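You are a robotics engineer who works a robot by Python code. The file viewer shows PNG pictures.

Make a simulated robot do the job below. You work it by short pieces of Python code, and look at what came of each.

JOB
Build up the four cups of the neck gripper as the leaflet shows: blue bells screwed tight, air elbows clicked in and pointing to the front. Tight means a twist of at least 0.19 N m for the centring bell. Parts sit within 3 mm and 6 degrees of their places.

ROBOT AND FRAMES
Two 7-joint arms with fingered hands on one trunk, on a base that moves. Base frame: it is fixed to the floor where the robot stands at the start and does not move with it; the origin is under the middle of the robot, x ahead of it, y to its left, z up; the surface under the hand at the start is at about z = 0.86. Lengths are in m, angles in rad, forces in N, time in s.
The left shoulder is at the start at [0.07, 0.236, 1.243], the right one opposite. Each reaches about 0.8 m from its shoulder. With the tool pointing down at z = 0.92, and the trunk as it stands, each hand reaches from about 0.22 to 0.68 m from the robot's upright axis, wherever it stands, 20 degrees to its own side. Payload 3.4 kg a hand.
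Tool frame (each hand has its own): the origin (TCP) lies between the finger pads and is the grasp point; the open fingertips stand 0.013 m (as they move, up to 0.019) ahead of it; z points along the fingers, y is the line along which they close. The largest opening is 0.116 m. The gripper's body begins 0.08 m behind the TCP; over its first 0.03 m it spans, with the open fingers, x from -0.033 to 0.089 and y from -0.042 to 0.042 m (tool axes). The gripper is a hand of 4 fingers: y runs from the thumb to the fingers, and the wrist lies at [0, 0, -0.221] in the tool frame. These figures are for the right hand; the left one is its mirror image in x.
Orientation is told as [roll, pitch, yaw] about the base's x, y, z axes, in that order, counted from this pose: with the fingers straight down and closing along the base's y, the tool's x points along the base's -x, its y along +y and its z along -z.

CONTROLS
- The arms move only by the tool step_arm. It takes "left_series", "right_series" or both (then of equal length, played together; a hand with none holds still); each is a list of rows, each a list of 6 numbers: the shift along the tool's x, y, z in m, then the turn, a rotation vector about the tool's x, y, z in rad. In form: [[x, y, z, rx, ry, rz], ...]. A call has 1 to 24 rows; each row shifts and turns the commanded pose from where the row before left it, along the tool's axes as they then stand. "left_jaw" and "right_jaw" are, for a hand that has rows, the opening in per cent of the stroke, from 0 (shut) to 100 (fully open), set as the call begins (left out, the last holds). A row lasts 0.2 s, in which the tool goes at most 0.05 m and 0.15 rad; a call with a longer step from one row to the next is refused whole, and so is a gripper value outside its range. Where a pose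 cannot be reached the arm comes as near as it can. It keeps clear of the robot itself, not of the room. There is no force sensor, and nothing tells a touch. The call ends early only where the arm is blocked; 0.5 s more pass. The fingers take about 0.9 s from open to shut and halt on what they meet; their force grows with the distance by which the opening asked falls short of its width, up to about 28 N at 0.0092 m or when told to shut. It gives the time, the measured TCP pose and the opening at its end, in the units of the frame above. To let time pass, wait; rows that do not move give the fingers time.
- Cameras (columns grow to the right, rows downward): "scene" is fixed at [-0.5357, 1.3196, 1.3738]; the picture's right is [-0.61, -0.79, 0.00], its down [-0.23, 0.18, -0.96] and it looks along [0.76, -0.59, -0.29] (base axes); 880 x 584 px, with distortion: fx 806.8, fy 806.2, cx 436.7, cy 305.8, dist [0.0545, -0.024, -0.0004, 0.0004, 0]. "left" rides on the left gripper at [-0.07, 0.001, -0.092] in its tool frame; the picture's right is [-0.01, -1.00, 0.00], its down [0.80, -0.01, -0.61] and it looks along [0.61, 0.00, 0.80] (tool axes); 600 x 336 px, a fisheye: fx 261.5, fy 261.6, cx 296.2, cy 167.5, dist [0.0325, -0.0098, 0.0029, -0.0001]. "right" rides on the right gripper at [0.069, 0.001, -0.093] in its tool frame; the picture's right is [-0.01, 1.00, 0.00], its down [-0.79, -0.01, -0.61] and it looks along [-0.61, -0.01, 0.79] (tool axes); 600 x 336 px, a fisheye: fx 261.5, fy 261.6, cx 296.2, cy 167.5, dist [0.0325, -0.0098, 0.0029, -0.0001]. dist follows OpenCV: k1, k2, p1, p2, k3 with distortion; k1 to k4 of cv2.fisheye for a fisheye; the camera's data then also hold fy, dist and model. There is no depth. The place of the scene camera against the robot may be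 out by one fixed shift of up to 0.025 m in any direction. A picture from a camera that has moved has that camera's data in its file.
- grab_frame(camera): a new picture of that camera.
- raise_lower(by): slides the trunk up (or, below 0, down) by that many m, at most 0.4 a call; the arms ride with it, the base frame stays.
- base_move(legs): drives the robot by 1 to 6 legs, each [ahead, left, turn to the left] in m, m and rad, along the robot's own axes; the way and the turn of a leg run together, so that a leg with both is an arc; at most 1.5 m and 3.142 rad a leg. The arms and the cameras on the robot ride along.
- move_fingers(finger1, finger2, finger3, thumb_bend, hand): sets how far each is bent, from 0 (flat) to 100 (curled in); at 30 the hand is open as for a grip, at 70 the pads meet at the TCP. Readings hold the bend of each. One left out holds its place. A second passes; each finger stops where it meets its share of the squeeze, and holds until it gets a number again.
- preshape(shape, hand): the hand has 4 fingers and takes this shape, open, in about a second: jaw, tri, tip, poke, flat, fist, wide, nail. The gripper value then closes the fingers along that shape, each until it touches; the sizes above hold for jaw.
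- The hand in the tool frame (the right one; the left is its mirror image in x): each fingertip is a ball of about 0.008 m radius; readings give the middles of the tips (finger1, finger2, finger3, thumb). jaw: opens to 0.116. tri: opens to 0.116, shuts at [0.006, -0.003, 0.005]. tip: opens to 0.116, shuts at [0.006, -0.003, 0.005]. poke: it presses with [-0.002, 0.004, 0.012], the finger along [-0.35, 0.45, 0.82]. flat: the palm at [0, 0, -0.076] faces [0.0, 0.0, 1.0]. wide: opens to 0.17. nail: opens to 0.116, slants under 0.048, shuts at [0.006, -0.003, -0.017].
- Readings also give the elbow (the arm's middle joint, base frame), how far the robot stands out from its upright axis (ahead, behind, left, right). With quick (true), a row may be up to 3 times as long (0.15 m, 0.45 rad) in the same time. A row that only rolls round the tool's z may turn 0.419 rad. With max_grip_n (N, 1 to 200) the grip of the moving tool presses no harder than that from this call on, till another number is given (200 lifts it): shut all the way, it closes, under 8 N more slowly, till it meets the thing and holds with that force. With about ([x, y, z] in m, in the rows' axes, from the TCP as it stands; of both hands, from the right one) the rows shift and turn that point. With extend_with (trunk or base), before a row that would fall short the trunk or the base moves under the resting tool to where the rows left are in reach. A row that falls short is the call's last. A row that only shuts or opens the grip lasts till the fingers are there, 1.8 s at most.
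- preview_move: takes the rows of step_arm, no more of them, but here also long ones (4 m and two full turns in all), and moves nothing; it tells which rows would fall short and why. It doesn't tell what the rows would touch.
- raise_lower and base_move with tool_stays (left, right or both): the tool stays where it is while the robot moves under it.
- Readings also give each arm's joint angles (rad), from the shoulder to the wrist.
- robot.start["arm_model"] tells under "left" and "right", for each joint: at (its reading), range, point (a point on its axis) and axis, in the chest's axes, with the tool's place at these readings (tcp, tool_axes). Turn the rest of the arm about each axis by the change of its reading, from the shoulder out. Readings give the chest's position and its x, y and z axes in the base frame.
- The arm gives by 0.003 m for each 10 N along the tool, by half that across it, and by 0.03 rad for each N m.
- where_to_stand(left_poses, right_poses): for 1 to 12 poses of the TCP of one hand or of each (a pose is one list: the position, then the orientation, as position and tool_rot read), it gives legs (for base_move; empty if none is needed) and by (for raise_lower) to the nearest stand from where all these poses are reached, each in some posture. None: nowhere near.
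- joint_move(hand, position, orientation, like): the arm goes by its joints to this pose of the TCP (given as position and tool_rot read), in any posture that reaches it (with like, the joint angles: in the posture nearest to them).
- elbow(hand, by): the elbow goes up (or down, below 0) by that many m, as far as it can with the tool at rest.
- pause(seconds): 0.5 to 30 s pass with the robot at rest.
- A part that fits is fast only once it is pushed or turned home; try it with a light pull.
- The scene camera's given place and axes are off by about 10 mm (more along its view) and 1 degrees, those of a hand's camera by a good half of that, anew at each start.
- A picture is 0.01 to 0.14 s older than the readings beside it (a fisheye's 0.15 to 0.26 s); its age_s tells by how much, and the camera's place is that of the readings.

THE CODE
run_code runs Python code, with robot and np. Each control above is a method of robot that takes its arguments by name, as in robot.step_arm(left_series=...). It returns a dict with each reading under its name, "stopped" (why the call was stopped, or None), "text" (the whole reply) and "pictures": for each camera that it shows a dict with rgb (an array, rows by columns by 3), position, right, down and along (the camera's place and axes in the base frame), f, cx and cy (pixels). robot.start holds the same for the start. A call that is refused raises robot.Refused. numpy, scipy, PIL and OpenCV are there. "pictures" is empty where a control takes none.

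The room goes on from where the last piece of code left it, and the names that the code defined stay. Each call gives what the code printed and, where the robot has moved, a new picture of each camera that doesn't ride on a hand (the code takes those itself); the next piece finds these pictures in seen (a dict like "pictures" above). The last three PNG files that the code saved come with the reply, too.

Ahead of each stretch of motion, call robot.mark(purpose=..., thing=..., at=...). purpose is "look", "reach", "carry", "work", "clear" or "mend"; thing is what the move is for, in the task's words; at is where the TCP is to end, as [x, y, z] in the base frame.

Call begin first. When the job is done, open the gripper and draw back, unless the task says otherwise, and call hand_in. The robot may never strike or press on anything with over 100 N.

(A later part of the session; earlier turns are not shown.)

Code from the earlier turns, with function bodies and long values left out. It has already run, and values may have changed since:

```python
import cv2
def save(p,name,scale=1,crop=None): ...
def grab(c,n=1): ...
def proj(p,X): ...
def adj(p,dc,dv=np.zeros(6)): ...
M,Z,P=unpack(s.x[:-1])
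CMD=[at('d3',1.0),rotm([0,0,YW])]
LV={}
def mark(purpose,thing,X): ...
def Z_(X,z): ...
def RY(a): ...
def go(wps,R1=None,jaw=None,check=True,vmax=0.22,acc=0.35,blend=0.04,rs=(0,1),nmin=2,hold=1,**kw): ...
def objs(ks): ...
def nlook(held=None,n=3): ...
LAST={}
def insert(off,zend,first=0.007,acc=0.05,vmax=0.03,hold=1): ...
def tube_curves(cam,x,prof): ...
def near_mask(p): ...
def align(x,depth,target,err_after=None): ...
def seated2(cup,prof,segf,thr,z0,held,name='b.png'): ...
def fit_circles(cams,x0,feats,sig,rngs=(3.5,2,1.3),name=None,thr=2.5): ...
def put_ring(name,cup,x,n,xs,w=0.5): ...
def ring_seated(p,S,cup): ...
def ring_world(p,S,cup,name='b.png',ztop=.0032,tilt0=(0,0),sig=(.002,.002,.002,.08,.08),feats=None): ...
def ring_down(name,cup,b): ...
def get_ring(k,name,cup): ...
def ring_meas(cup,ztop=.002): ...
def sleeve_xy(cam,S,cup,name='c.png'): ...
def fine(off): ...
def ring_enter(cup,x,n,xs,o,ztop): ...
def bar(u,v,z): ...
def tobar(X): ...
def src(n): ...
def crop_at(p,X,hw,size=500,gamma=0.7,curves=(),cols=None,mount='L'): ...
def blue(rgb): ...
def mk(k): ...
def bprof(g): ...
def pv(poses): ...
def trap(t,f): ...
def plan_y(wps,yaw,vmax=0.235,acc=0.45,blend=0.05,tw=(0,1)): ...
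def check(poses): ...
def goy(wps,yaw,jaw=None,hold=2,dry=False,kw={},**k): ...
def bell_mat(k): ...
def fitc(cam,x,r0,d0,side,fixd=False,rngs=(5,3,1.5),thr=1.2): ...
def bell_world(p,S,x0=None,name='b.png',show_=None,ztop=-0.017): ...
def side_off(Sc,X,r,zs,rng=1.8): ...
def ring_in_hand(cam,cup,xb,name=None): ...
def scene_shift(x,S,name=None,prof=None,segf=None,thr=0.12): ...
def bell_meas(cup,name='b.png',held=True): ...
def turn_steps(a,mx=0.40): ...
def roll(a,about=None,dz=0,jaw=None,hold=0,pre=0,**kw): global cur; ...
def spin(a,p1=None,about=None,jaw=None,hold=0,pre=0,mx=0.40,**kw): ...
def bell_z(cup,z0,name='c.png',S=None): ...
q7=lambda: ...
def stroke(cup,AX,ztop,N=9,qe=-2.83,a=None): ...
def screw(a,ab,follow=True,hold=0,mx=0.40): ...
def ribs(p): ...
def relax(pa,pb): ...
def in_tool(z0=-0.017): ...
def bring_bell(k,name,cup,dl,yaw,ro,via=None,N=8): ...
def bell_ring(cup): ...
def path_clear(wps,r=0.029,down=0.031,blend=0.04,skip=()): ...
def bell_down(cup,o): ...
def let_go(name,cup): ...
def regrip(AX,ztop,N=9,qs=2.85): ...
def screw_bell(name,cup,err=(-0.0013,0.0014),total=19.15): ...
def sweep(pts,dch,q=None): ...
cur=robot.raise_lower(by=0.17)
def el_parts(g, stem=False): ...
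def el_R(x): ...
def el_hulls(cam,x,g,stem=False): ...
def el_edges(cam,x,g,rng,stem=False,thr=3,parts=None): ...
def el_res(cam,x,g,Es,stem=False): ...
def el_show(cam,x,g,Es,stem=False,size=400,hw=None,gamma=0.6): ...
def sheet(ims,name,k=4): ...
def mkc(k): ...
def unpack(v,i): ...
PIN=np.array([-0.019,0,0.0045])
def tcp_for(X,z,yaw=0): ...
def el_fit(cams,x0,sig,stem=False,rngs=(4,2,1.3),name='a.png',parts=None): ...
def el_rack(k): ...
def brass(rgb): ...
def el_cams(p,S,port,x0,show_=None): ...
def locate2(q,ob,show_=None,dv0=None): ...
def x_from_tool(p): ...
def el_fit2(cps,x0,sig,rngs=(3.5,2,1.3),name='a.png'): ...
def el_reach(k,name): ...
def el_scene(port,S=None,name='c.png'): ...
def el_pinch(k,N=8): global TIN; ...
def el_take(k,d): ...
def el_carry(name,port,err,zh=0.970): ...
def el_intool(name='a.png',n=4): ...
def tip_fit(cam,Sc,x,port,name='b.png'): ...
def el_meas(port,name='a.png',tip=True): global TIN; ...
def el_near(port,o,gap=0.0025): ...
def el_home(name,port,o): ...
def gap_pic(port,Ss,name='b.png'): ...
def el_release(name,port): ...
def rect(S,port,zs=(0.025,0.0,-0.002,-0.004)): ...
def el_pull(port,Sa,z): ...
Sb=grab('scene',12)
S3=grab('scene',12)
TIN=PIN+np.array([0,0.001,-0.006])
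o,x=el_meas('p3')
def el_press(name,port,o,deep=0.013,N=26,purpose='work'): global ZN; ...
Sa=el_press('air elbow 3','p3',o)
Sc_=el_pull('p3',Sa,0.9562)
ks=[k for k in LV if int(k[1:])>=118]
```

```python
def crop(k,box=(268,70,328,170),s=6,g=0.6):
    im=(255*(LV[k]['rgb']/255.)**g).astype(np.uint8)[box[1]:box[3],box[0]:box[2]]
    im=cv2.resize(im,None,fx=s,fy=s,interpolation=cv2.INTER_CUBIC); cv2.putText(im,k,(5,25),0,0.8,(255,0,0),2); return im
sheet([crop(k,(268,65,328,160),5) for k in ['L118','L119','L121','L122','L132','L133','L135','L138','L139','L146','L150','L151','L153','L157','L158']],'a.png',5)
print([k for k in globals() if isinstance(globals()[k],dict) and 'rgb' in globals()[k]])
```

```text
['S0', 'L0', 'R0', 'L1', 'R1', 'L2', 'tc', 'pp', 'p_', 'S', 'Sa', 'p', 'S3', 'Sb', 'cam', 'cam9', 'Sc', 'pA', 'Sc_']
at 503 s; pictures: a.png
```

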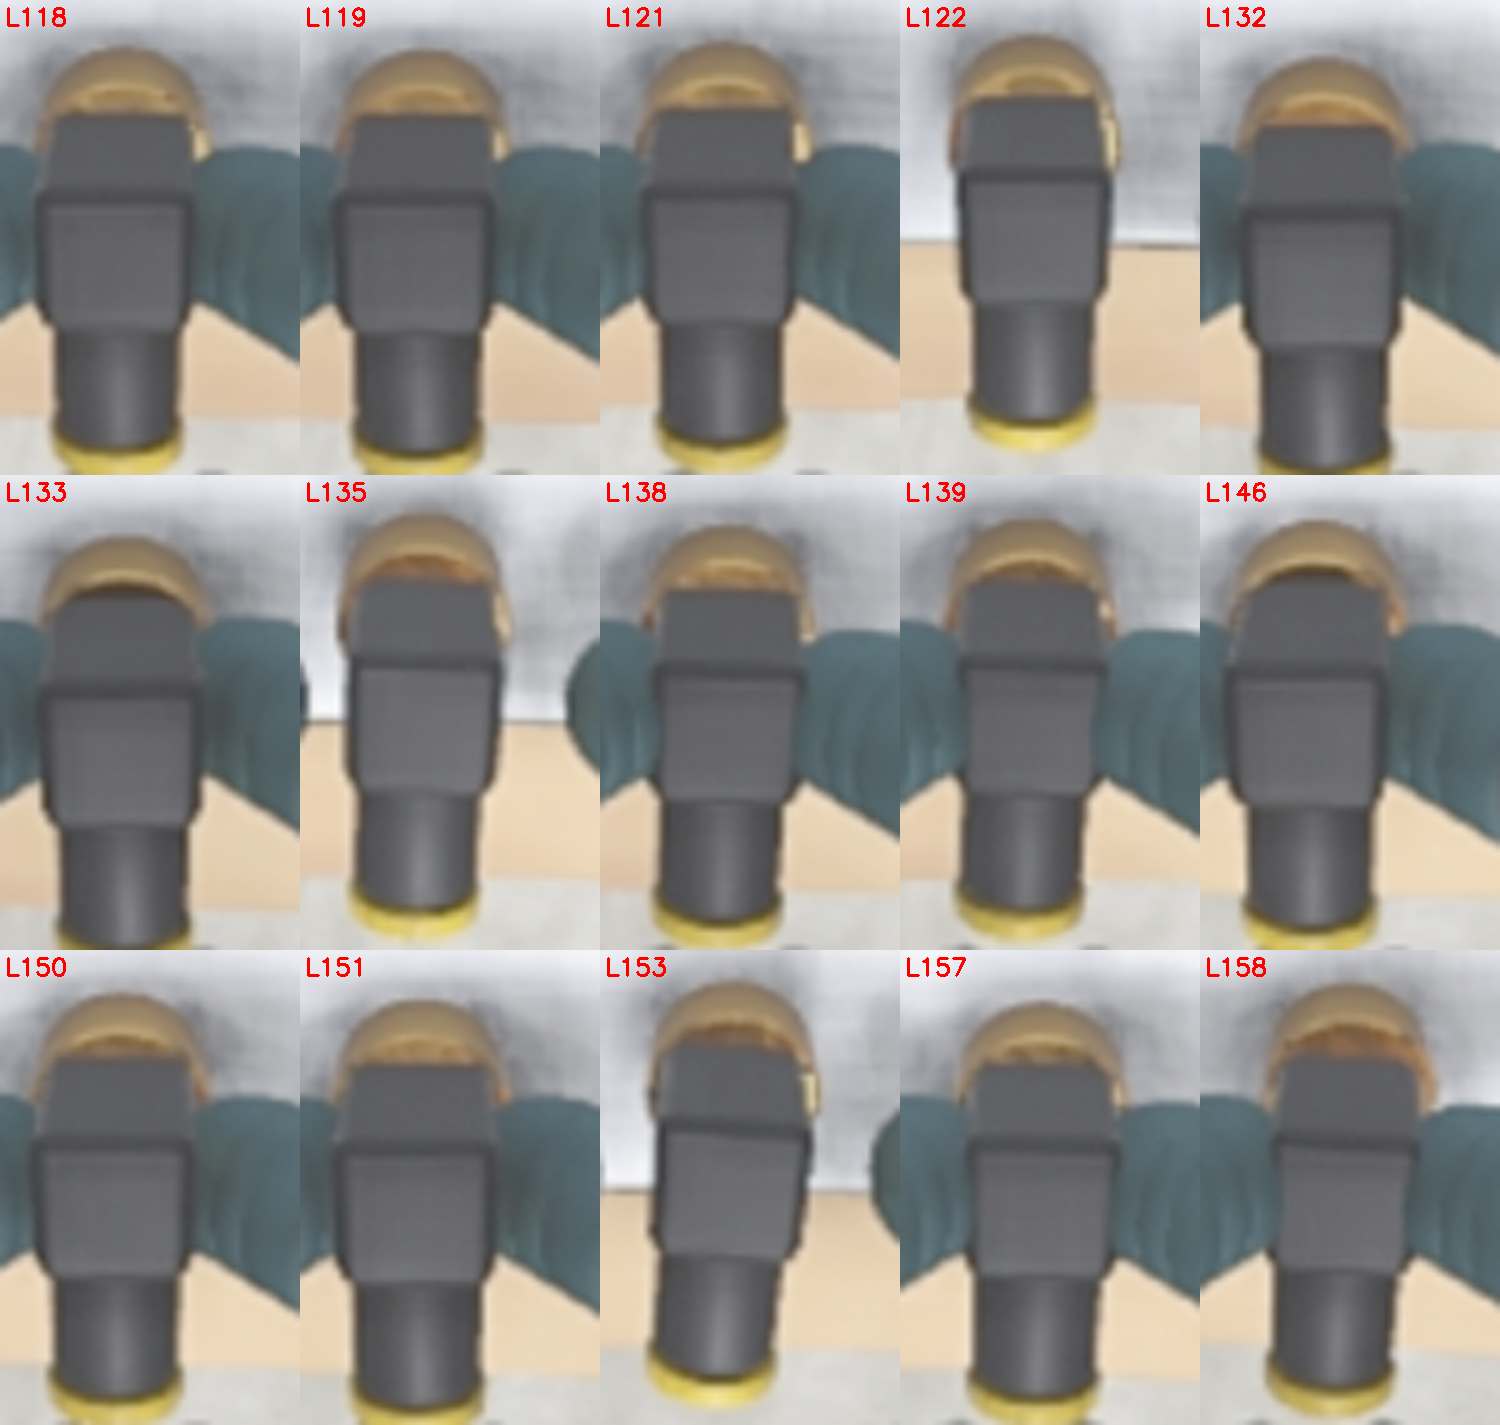

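```python
def rect2(S,port,a0=-0.012,a1=0.024,b0=0.014,b1=-0.008,k=20000,g=0.55):
    Sc=adj(S,M['S']); d=P[port][:2]-Sc['position'][:2]; d/=np.linalg.norm(d); e=np.array([d[1],-d[0],0])
    w=int((a1-a0)*k); h=int((b0-b1)*k)
    a,b_=np.meshgrid(np.linspace(a0,a1,w),np.linspace(b0,b1,h)); X=P[port]+a[...,None]*e+b_[...,None]*np.array([0,0,1.]); px=proj(Sc,X.reshape(-1,3)).reshape(h,w,2).astype(np.float32)
    im=cv2.remap((255*(S['rgb']/255.)**g).astype(np.uint8),px[...,0],px[...,1],cv2.INTER_CUBIC)
    for z in (0.004,0.002,0,-0.002): im[int((b0-z)*k),::5]=(255,0,0)
    return im
sheet([rect2(Sa,'p1'),rect2(Sa,'p2'),rect2(S3,'p3'),rect2(Sb,'p3'),rect2(Sa,'p3'),rect2(Sc_,'p3')],'a.png',2)
```

```text
at 503 s; pictures: a.png
```

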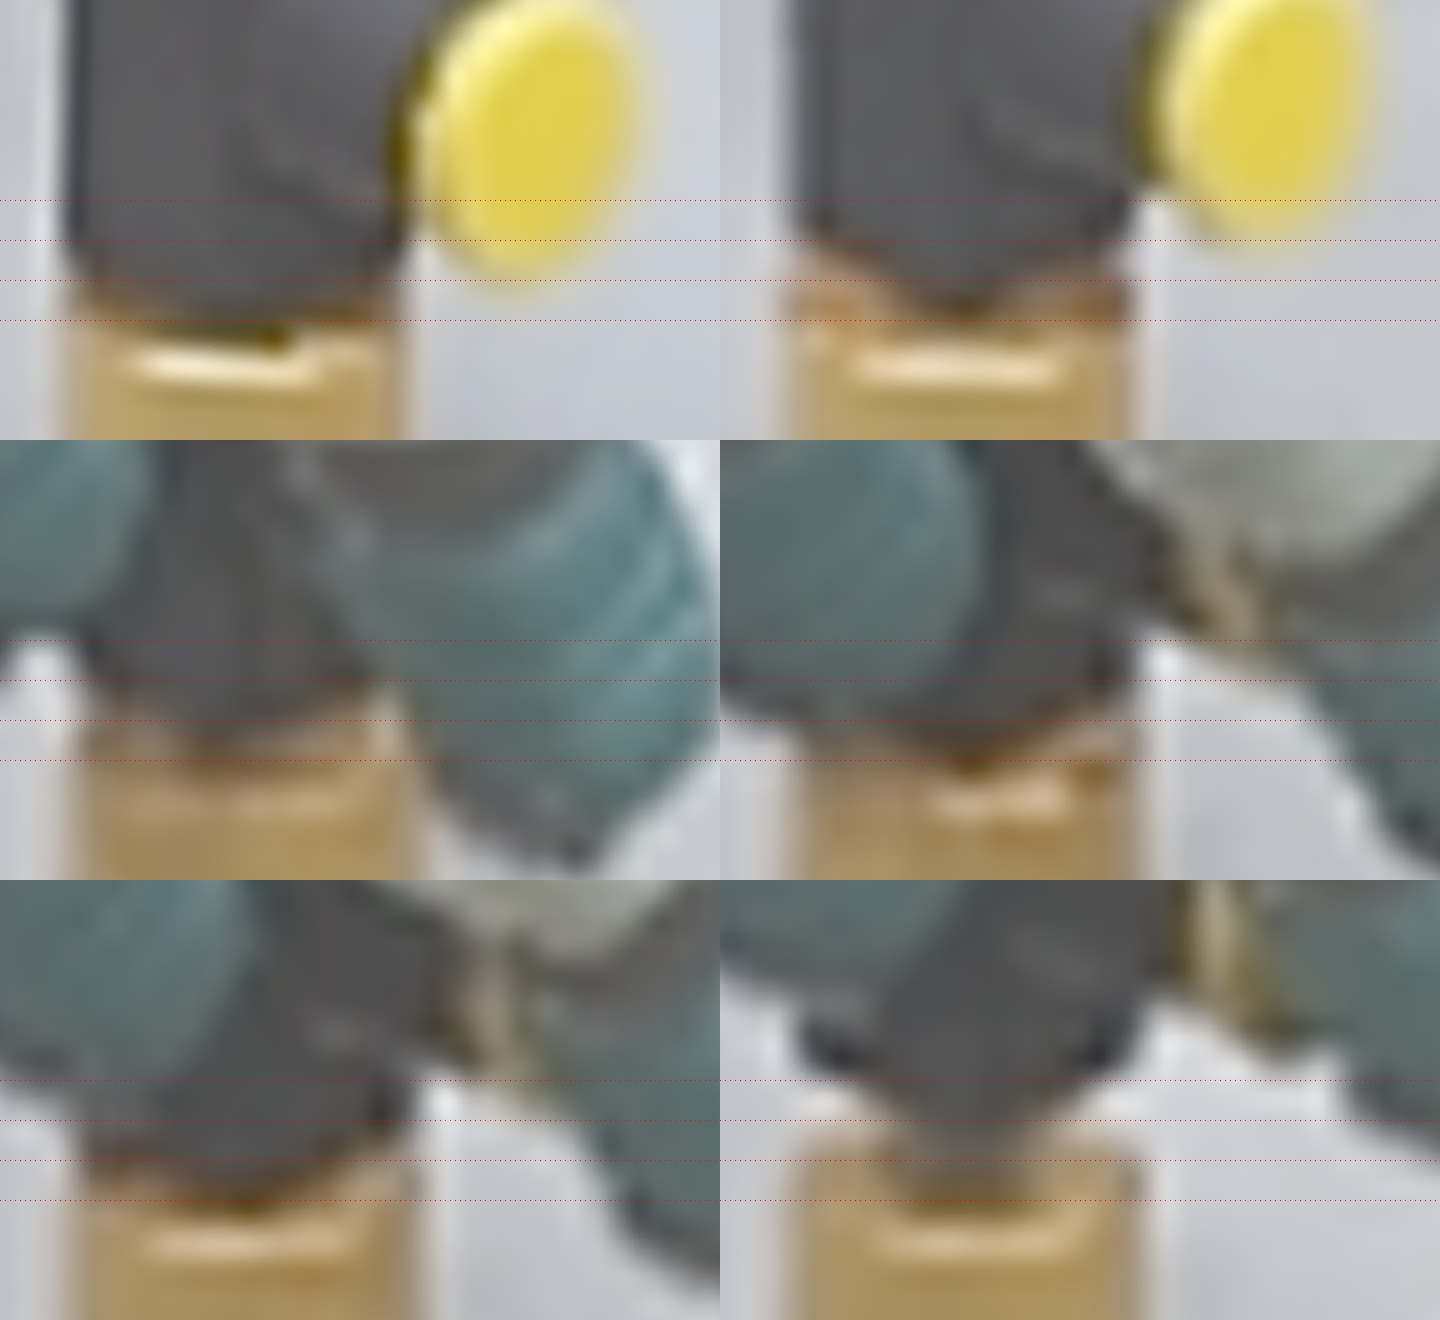

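```python
S=grab('scene',30)
save(S,'a.png',7,(150,290,380,400))
print([ (k,LV[k]['cmd'][0].round(3).tolist()) for k in list(LV)[:118:3]])
```

```text
[('L2', [0.413, 0.314, 1.0]), ('L5', [0.411, 0.301, 0.877]), ('L8', [0.412, 0.301, 0.909]), ('L11', [0.29, 0.871, 0.96]), ('L14', [0.309, 0.78, 0.962]), ('L17', [0.329, 0.685, 0.992]), ('L20', [0.331, 0.688, 0.963]), ('L23', [0.351, 0.594, 0.963]), ('L26', [0.29, 0.871, 0.997]), ('L29', [0.291, 0.871, 0.968]), ('L32', [0.311, 0.78, 0.97]), ('L35', [0.328, 0.685, 0.97]), ('L38', [0.329, 0.685, 0.969]), ('L41', [0.351, 0.595, 0.97]), ('L44', [0.289, 0.871, 0.998]), ('L47', [0.463, 0.237, 0.925]), ('L50', [0.307, 0.78, 0.982]), ('L53', [0.307, 0.78, 0.985]), ('L56', [0.56, 0.273, 0.925]), ('L59', [0.329, 0.683, 0.989]), ('L62', [0.329, 0.684, 0.963]), ('L65', [0.35, 0.592, 0.99]), ('L68', [0.604, 0.445, 0.936]), ('L71', [0.289, 0.867, 0.986]), ('L74', [0.292, 0.868, 0.973]), ('L77', [0.29, 0.869, 0.973]), ('L80', [0.291, 0.869, 0.971]), ('L83', [0.291, 0.868, 0.97]), ('L86', [0.64, 0.281, 0.894]), ('L89', [0.31, 0.773, 0.986]), ('L92', [0.311, 0.776, 0.973]), ('L95', [0.659, 0.196, 0.894]), ('L98', [0.33, 0.683, 0.976]), ('L101', [0.331, 0.684, 0.973]), ('L104', [0.352, 0.591, 0.996]), ('L107', [0.35, 0.592, 0.977]), ('L110', [0.294, 0.377, 0.927]), ('L113', [0.209, 0.85, 0.972]), ('L116', [0.213, 0.853, 0.965]), ('L119', [0.212, 0.852, 0.943])]
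at 503 s; pictures: a.png
```

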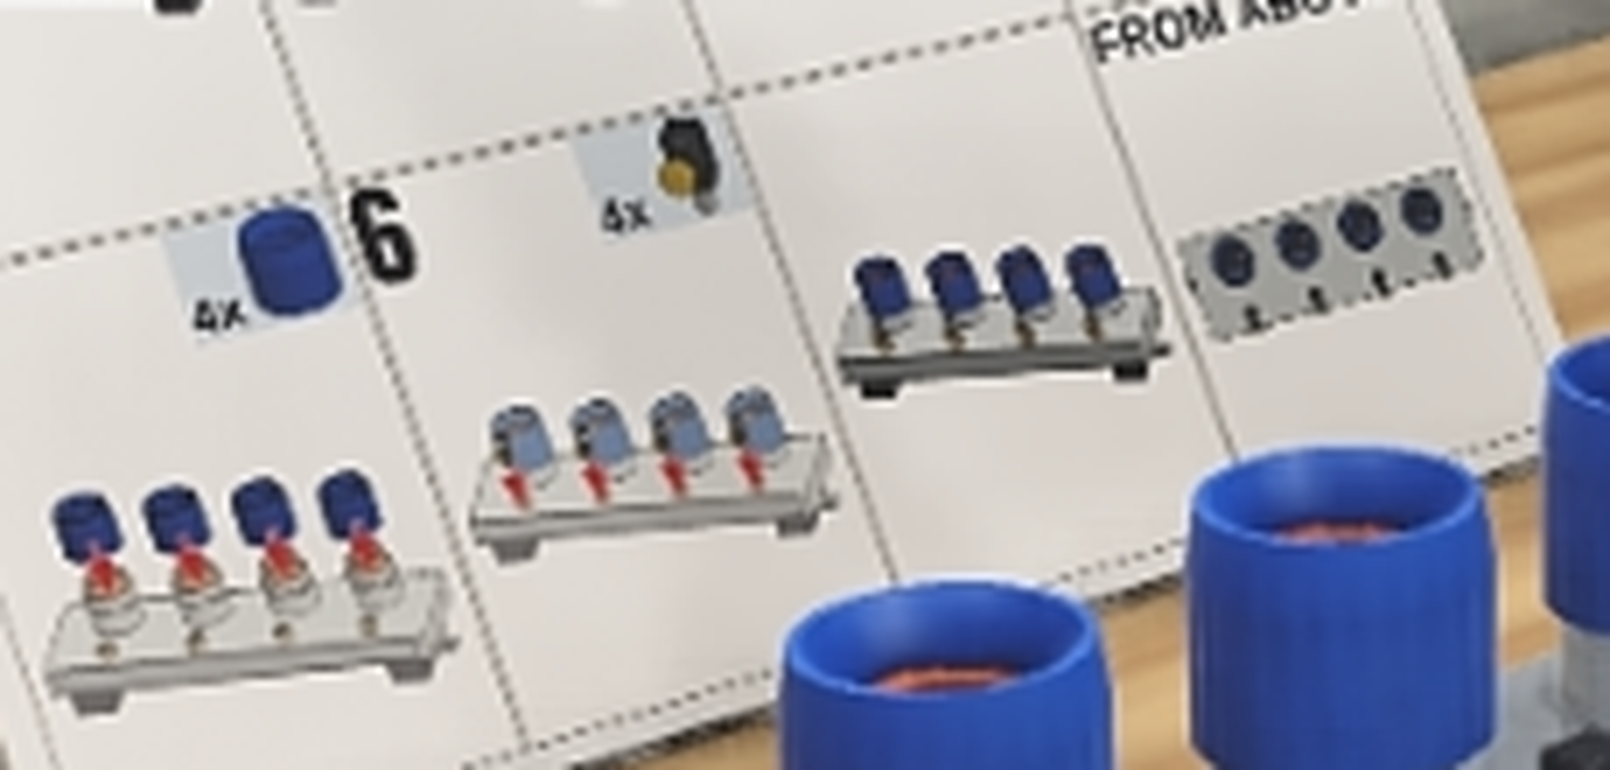

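```python
T=CMD[0]+RY(2)@TIN-RY(0)@TIN+np.array([0,-0.0004,0.0125])
mark('mend','air elbow 3',T)
goy([Z_(CMD[0],CMD[0][2]+0.008),T],0,acc=0.08,vmax=0.03,blend=0.003,hold=2,tw=(0.5,1))
o,x=el_meas('p3'); print(o*1e3)
```

```text
rows 6
cmd [0.2528 0.6693 0.9687] read-cmd mm [-5.6 -1.3  1.9] w 0.009 q [0.042, 1.904, -1.225, 1.95, -1.623, 0.372, -1.176] chz 1.4121 t 504.7
L159 tool-cmd [-4.6 -1.9  1.6] (112, 0.16) top-pinch [ 1.3 -0.8 -4.9] rot [-0.5  0.1 -3.5] ([83], 0.21) body tip-port [-1.1 -1.9  4.3] top z 0.9706
   stem tip-port [-0.62 -1.82  5.83] 18 23
[-0.6162 -1.8232  5.8297]
at 505 s; pictures: scene, c.png, a.png, b.png
```

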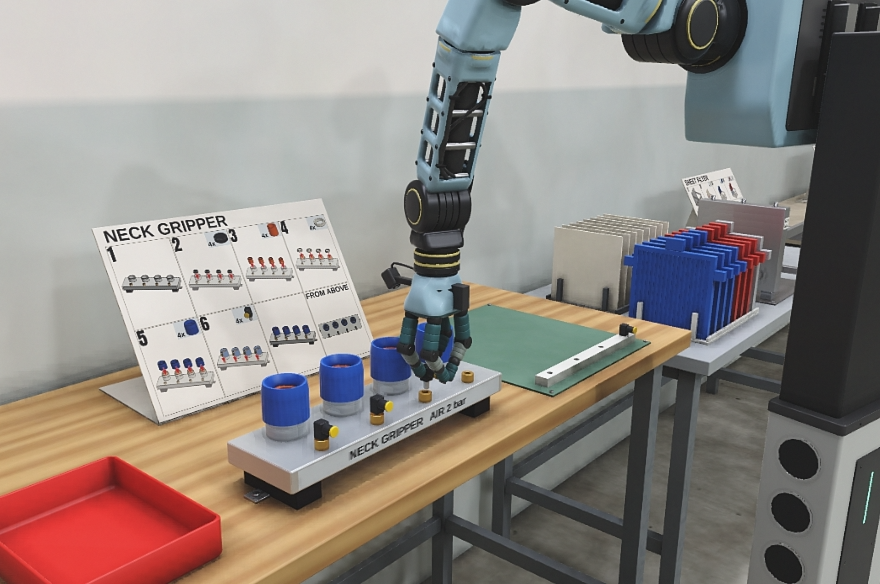

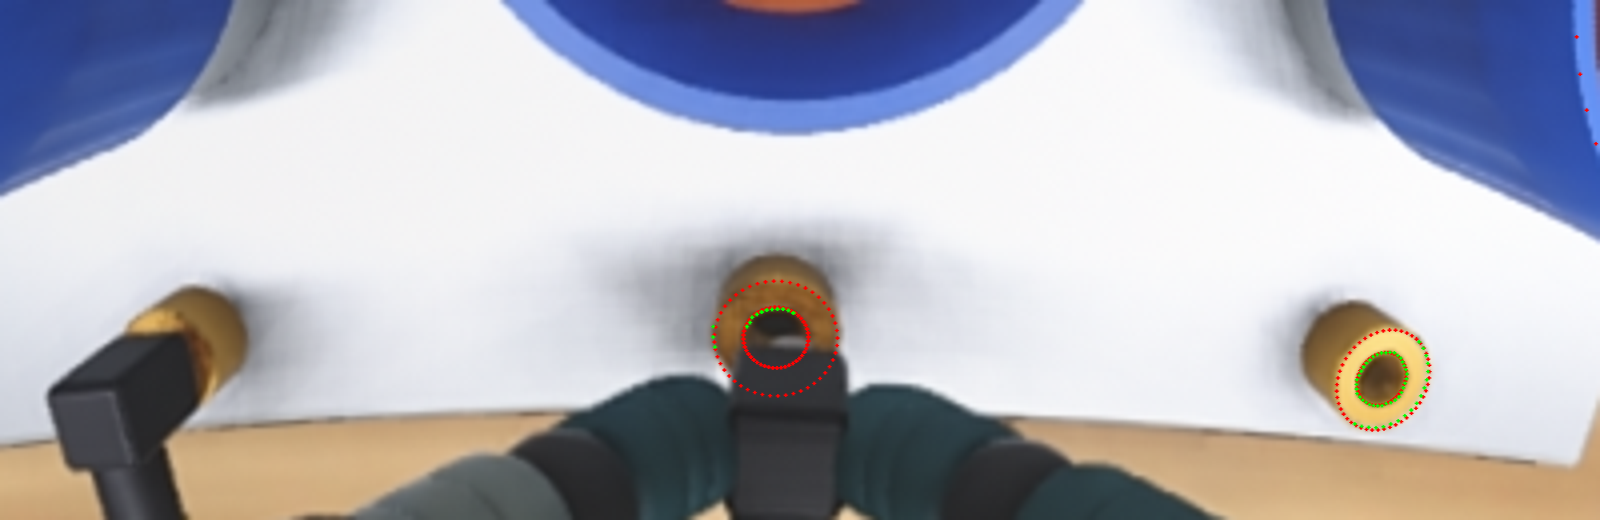

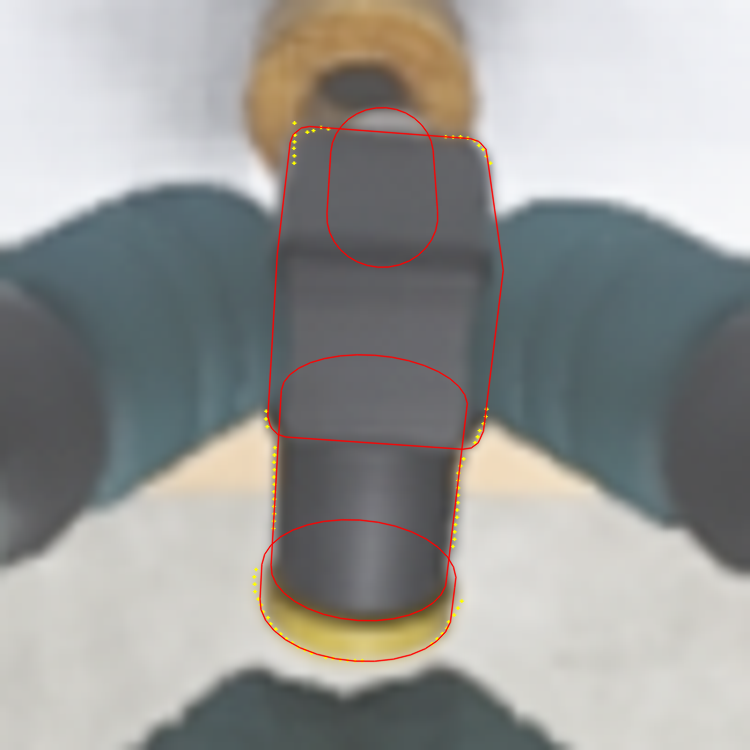

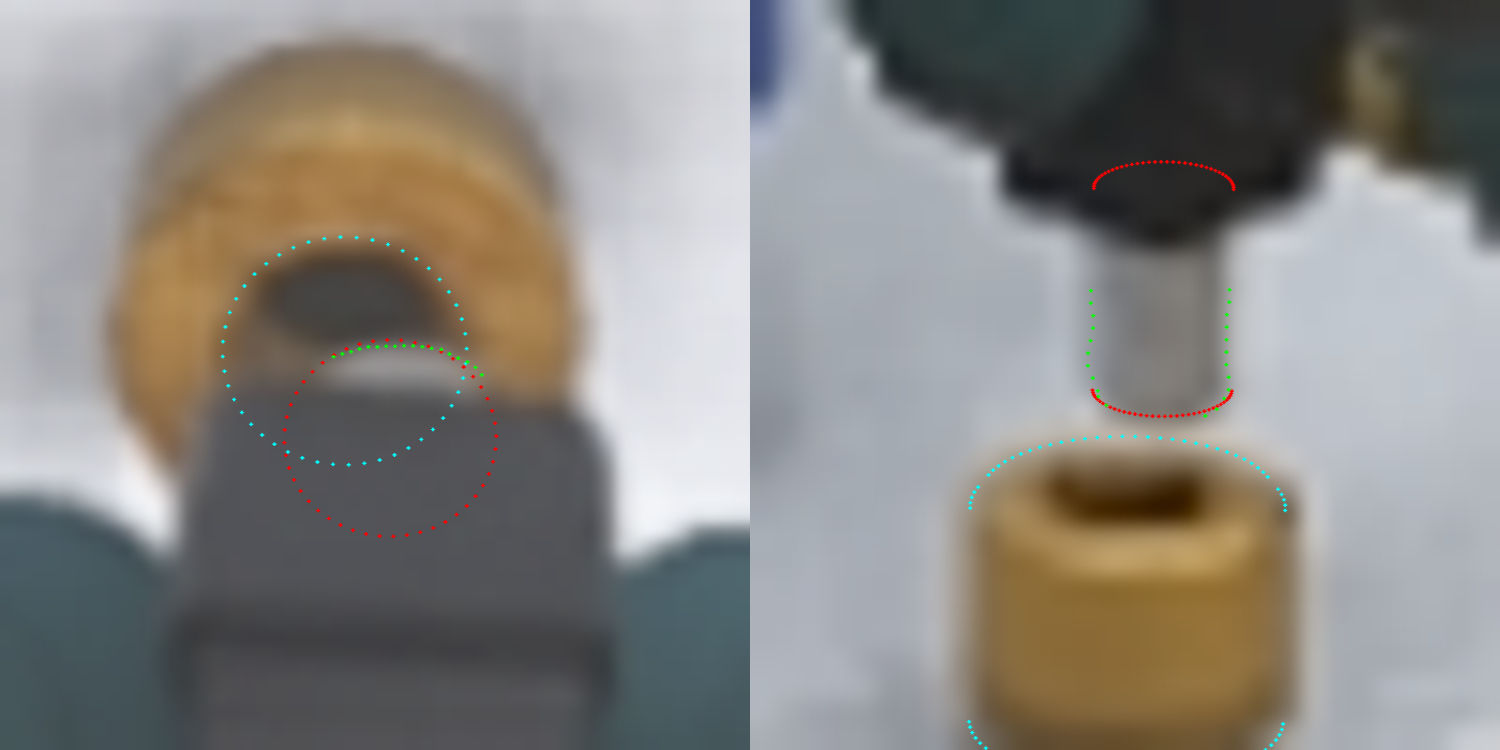

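```python
mark('mend','air elbow 3',CMD[0]+[0.0007,0.0018,-0.003])
o,x=el_near('p3',np.array([-0.0007,-0.0017,0.0053]),0.0022); print(o*1e3,cur['left_tool_rot'])
```

```text
cmd [0.2535 0.671  0.9656] read-cmd mm [-4.3 -1.6  1.2] w 0.009 q [0.04, 1.89, -1.222, 1.934, -1.625, 0.375, -1.182] chz 1.4121 t 505.7
L160 tool-cmd [-4.3 -1.6  1.9] (87, 0.12) top-pinch [-1.7 -0.5 -9.1] rot [ 0.8 -0.2 -1.6] ([81], 0.26) body tip-port [2.8 1.8 5.7] top z 0.9720
   stem tip-port [3.11 2.56 6.28] 7 3
[3.1085 2.5627 6.2834] [0.004, 0.006, 0.218]
at 506 s; pictures: scene, c.png, a.png, b.png
```

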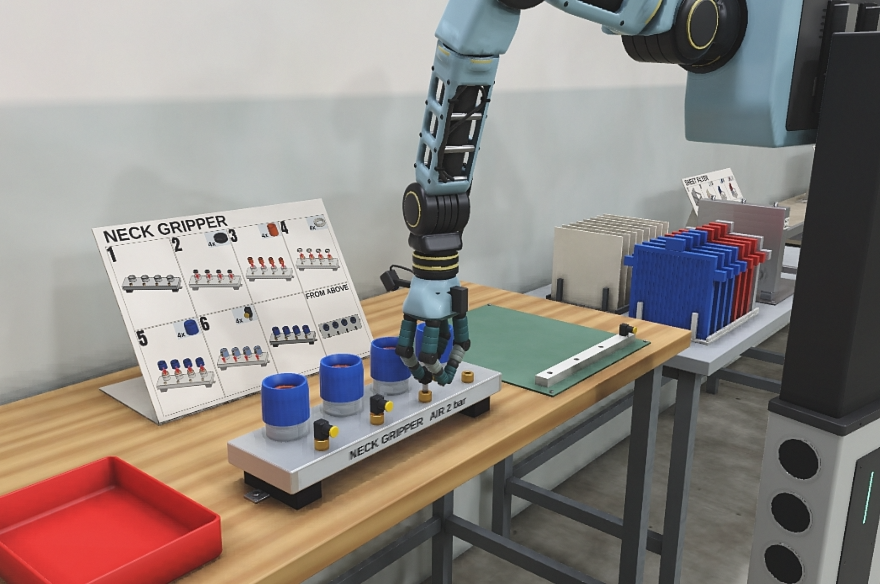

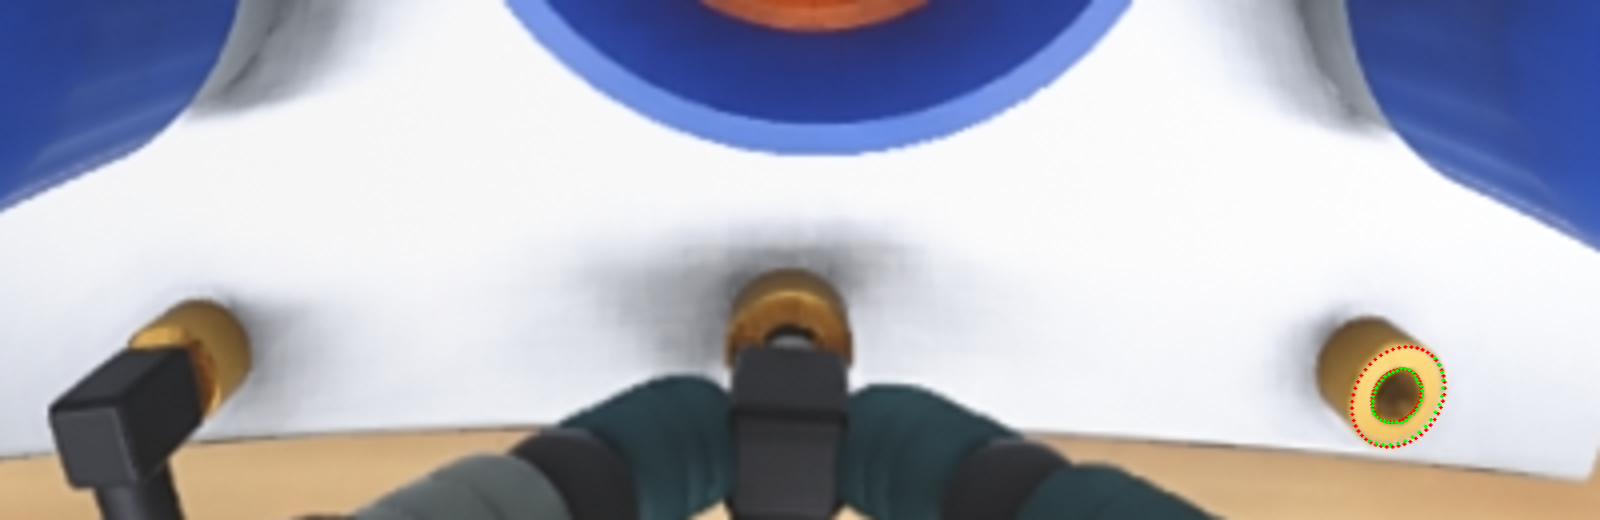

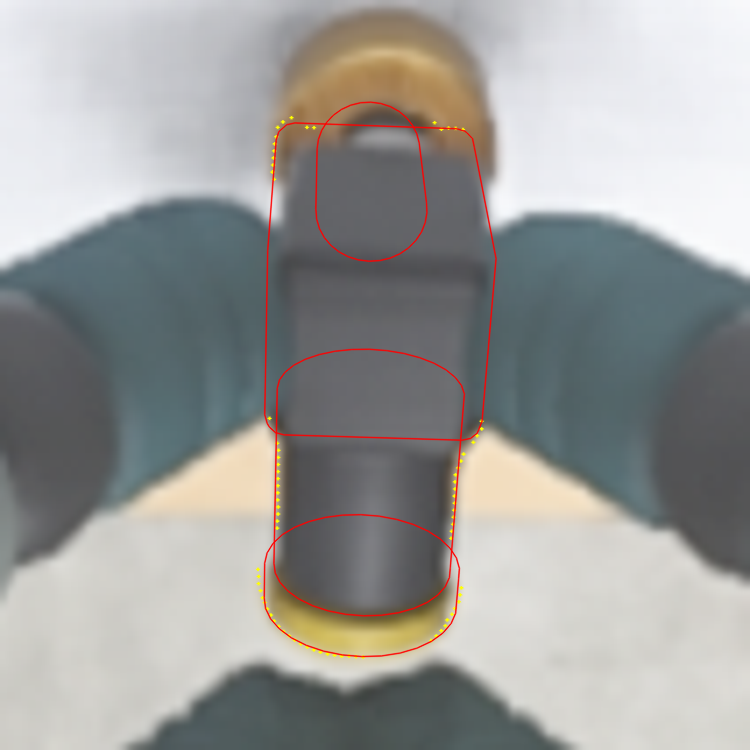

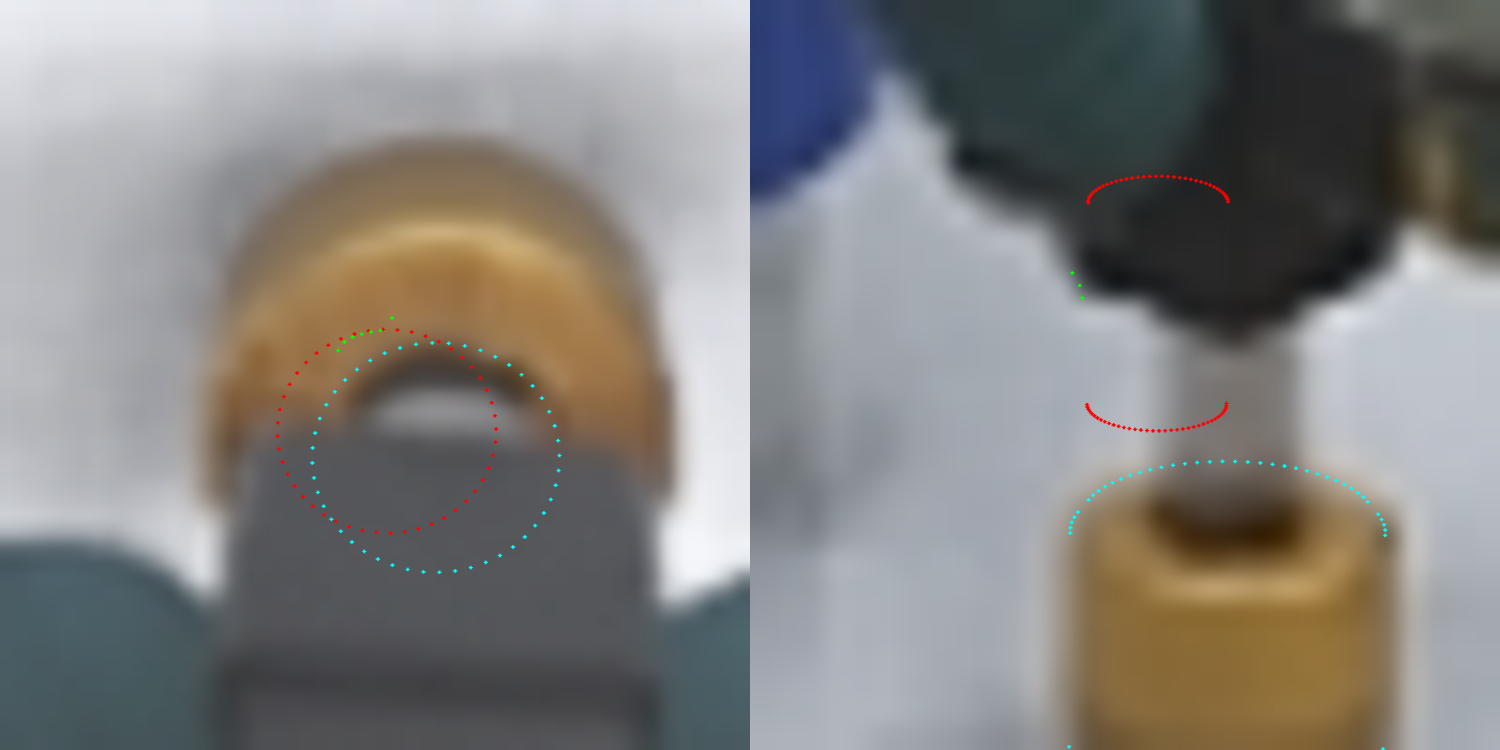

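```python
TIN=PIN+np.array([0.0008,-0.0008,-0.0053]); ZN=CMD[0][2]-0.0022-0.0114
mark('work','air elbow 3',Z_(CMD[0],ZN))
go([Z_(CMD[0],ZN+0.0055)],acc=0.05,vmax=0.014,hold=0)
assert cur['left_position'][2]-CMD[0][2]<0.0038
go([Z_(CMD[0],ZN-0.0068)],acc=0.05,vmax=0.018,hold=3,jaw=0,max_grip_n=22); print(cur['left_fingertips'],cur['left_tool_rot'],cur['left_position'])
p=nlook(None,4); Sa4=grab('scene',12); sheet([rect2(Sa,'p3'),rect2(Sa4,'p3')],'a.png',2); sheet([crop(k,(268,65,328,160),5) for k in ['L118','L138','L157',p['name']]],'b.png',4)
```

```text
cmd [0.2535 0.671  0.9575] read-cmd mm [-4.1 -0.6  1.5] w 0.009 q [0.035, 1.864, -1.22, 1.911, -1.637, 0.374, -1.176] chz 1.4121 t 506.9
cmd [0.2535 0.671  0.9452] read-cmd mm [-3.4 -1.6  7.6] w 0.0086 q [0.028, 1.834, -1.22, 1.89, -1.679, 0.363, -1.143] chz 1.4114 t 508.8
[[-0.0199, 0.0112, 0.0039], [0.0182, 0.0061, 0.0033], [0.0199, -0.0037, 0.0042], [-0.0194, -0.0122, 0.0029]] [0.006, -0.003, 0.219] [0.2501, 0.6694, 0.9528]
at 509 s; pictures: scene, a.png, b.png
```

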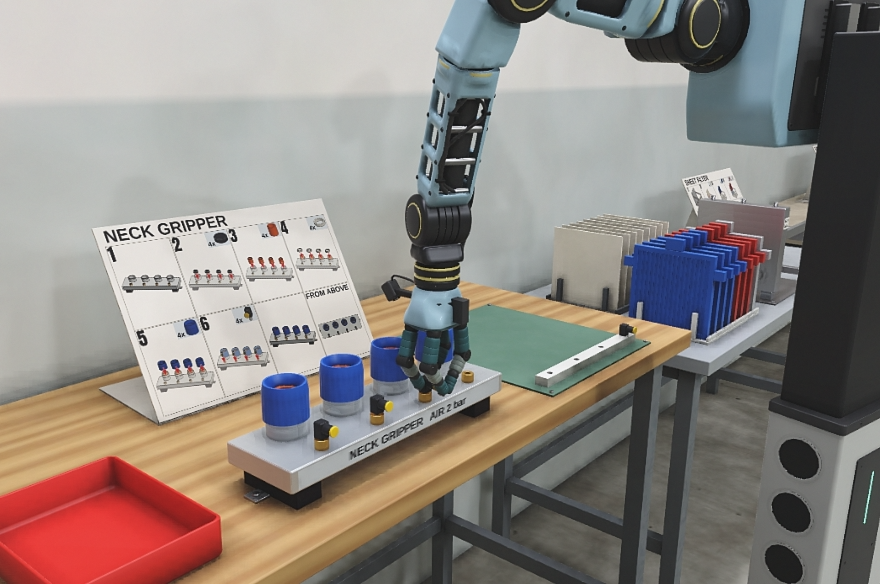

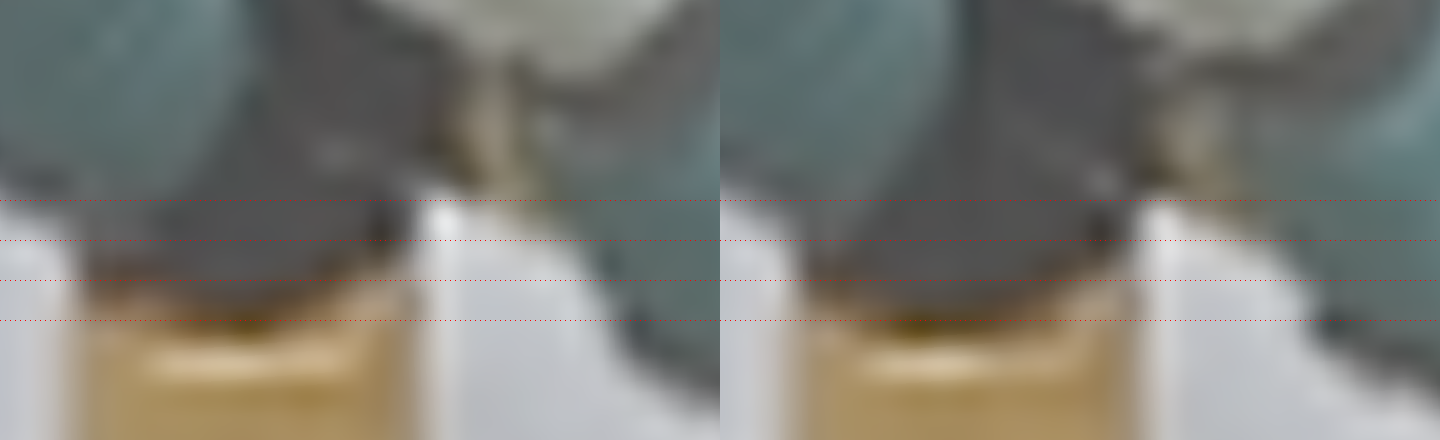

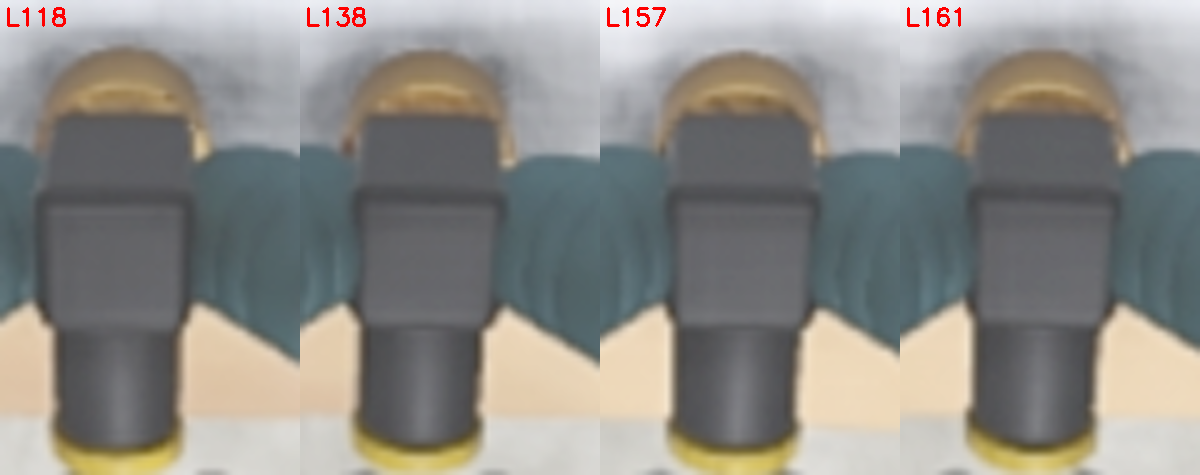

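```python
mark('work','air elbow 3',Z_(CMD[0],0.954))
go([Z_(CMD[0],0.9553)],acc=0.06,vmax=0.02,hold=1); print(cur['left_tool_rot'],cur['left_position'])
p=nlook(None,4); Sb4=grab('scene',12); sheet([rect2(Sa4,'p3'),rect2(Sb4,'p3')],'a.png',2); sheet([crop(k,(268,65,328,160),5) for k in ['L121','L139','L158',p['name']]],'b.png',4)
```

```text
cmd [0.2535 0.671  0.9553] read-cmd mm [-5.1 -0.6 -0.1] w 0.0079 q [0.03, 1.847, -1.218, 1.901, -1.649, 0.377, -1.169] chz 1.4111 t 510.2
[0.001, 0.009, 0.217] [0.2484, 0.6704, 0.9552]
at 510 s; pictures: scene, a.png, b.png
```

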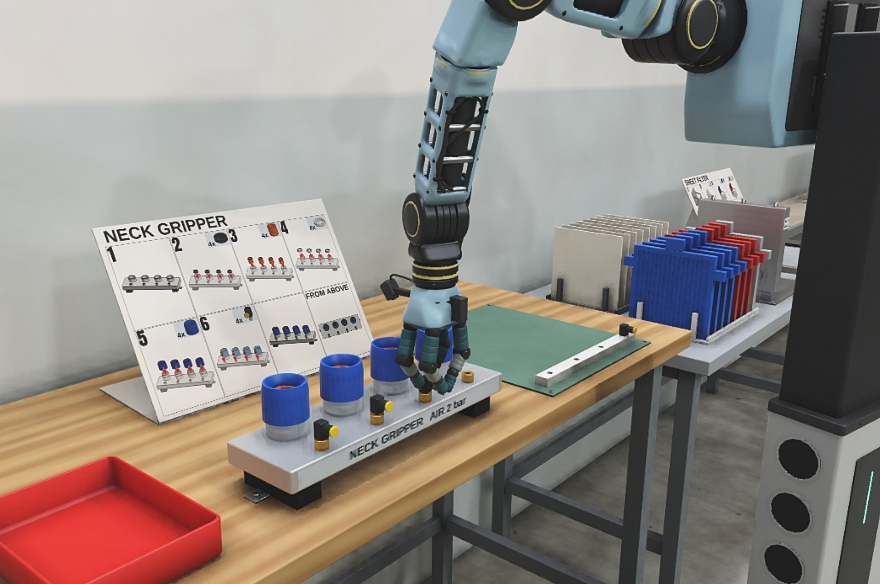

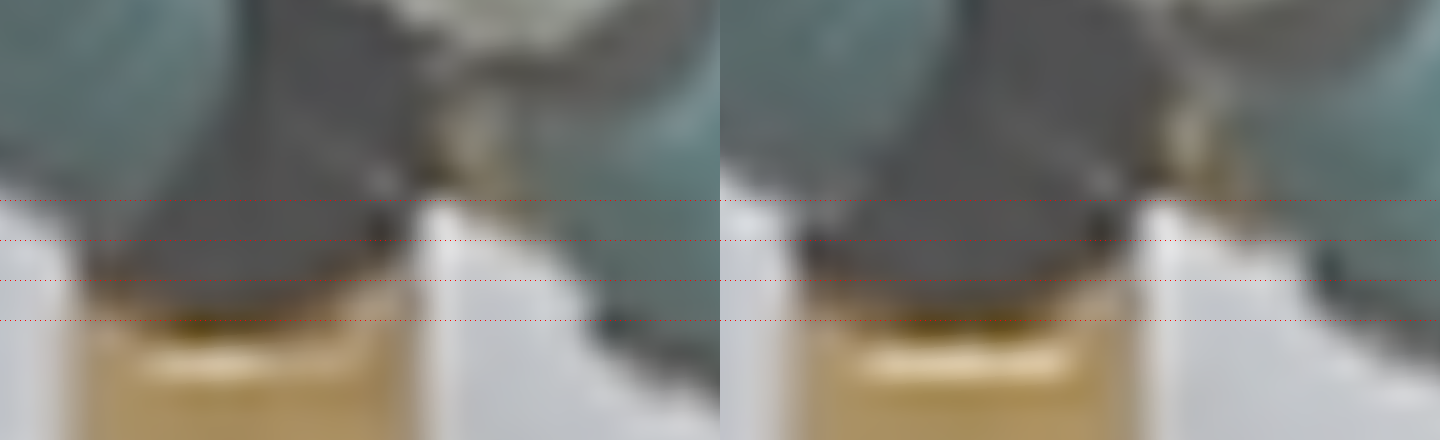

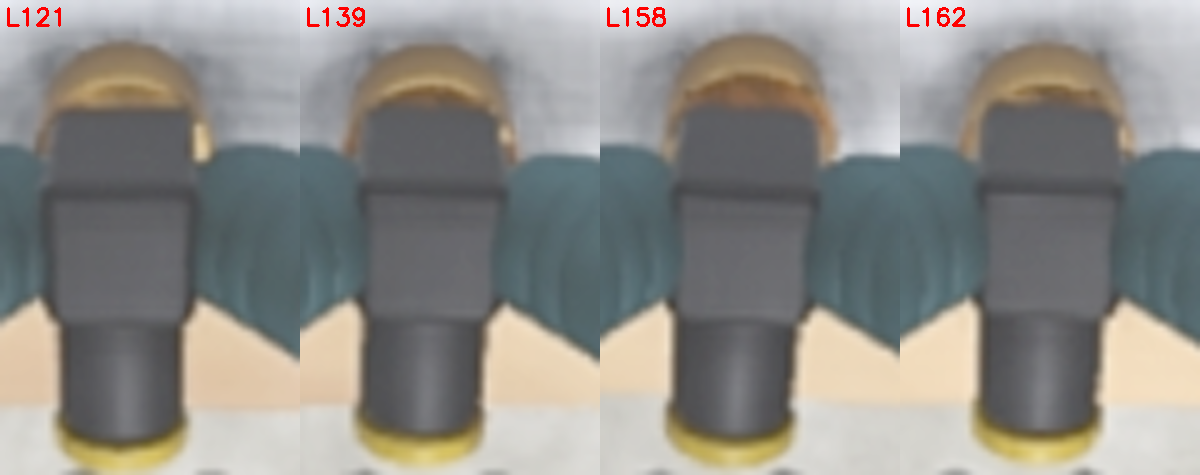

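```python
go([Z_(CMD[0],0.9578)],acc=0.06,vmax=0.02,hold=1); print(cur['left_tool_rot'],cur['left_position'])
p=nlook(None,4); Sc4=grab('scene',12); sheet([rect2(Sa4,'p3'),rect2(Sc4,'p3')],'a.png',2); sheet([crop(k,(268,65,328,160),5) for k in ['L121','L139','L158',p['name']]],'b.png',4)
```

```text
cmd [0.2535 0.671  0.9578] read-cmd mm [-3.8 -0.9  2.2] w 0.0075 q [0.033, 1.862, -1.218, 1.909, -1.637, 0.375, -1.176] chz 1.4114 t 511.1
[0.002, 0.005, 0.22] [0.2497, 0.6701, 0.96]
at 511 s; pictures: scene, a.png, b.png
```

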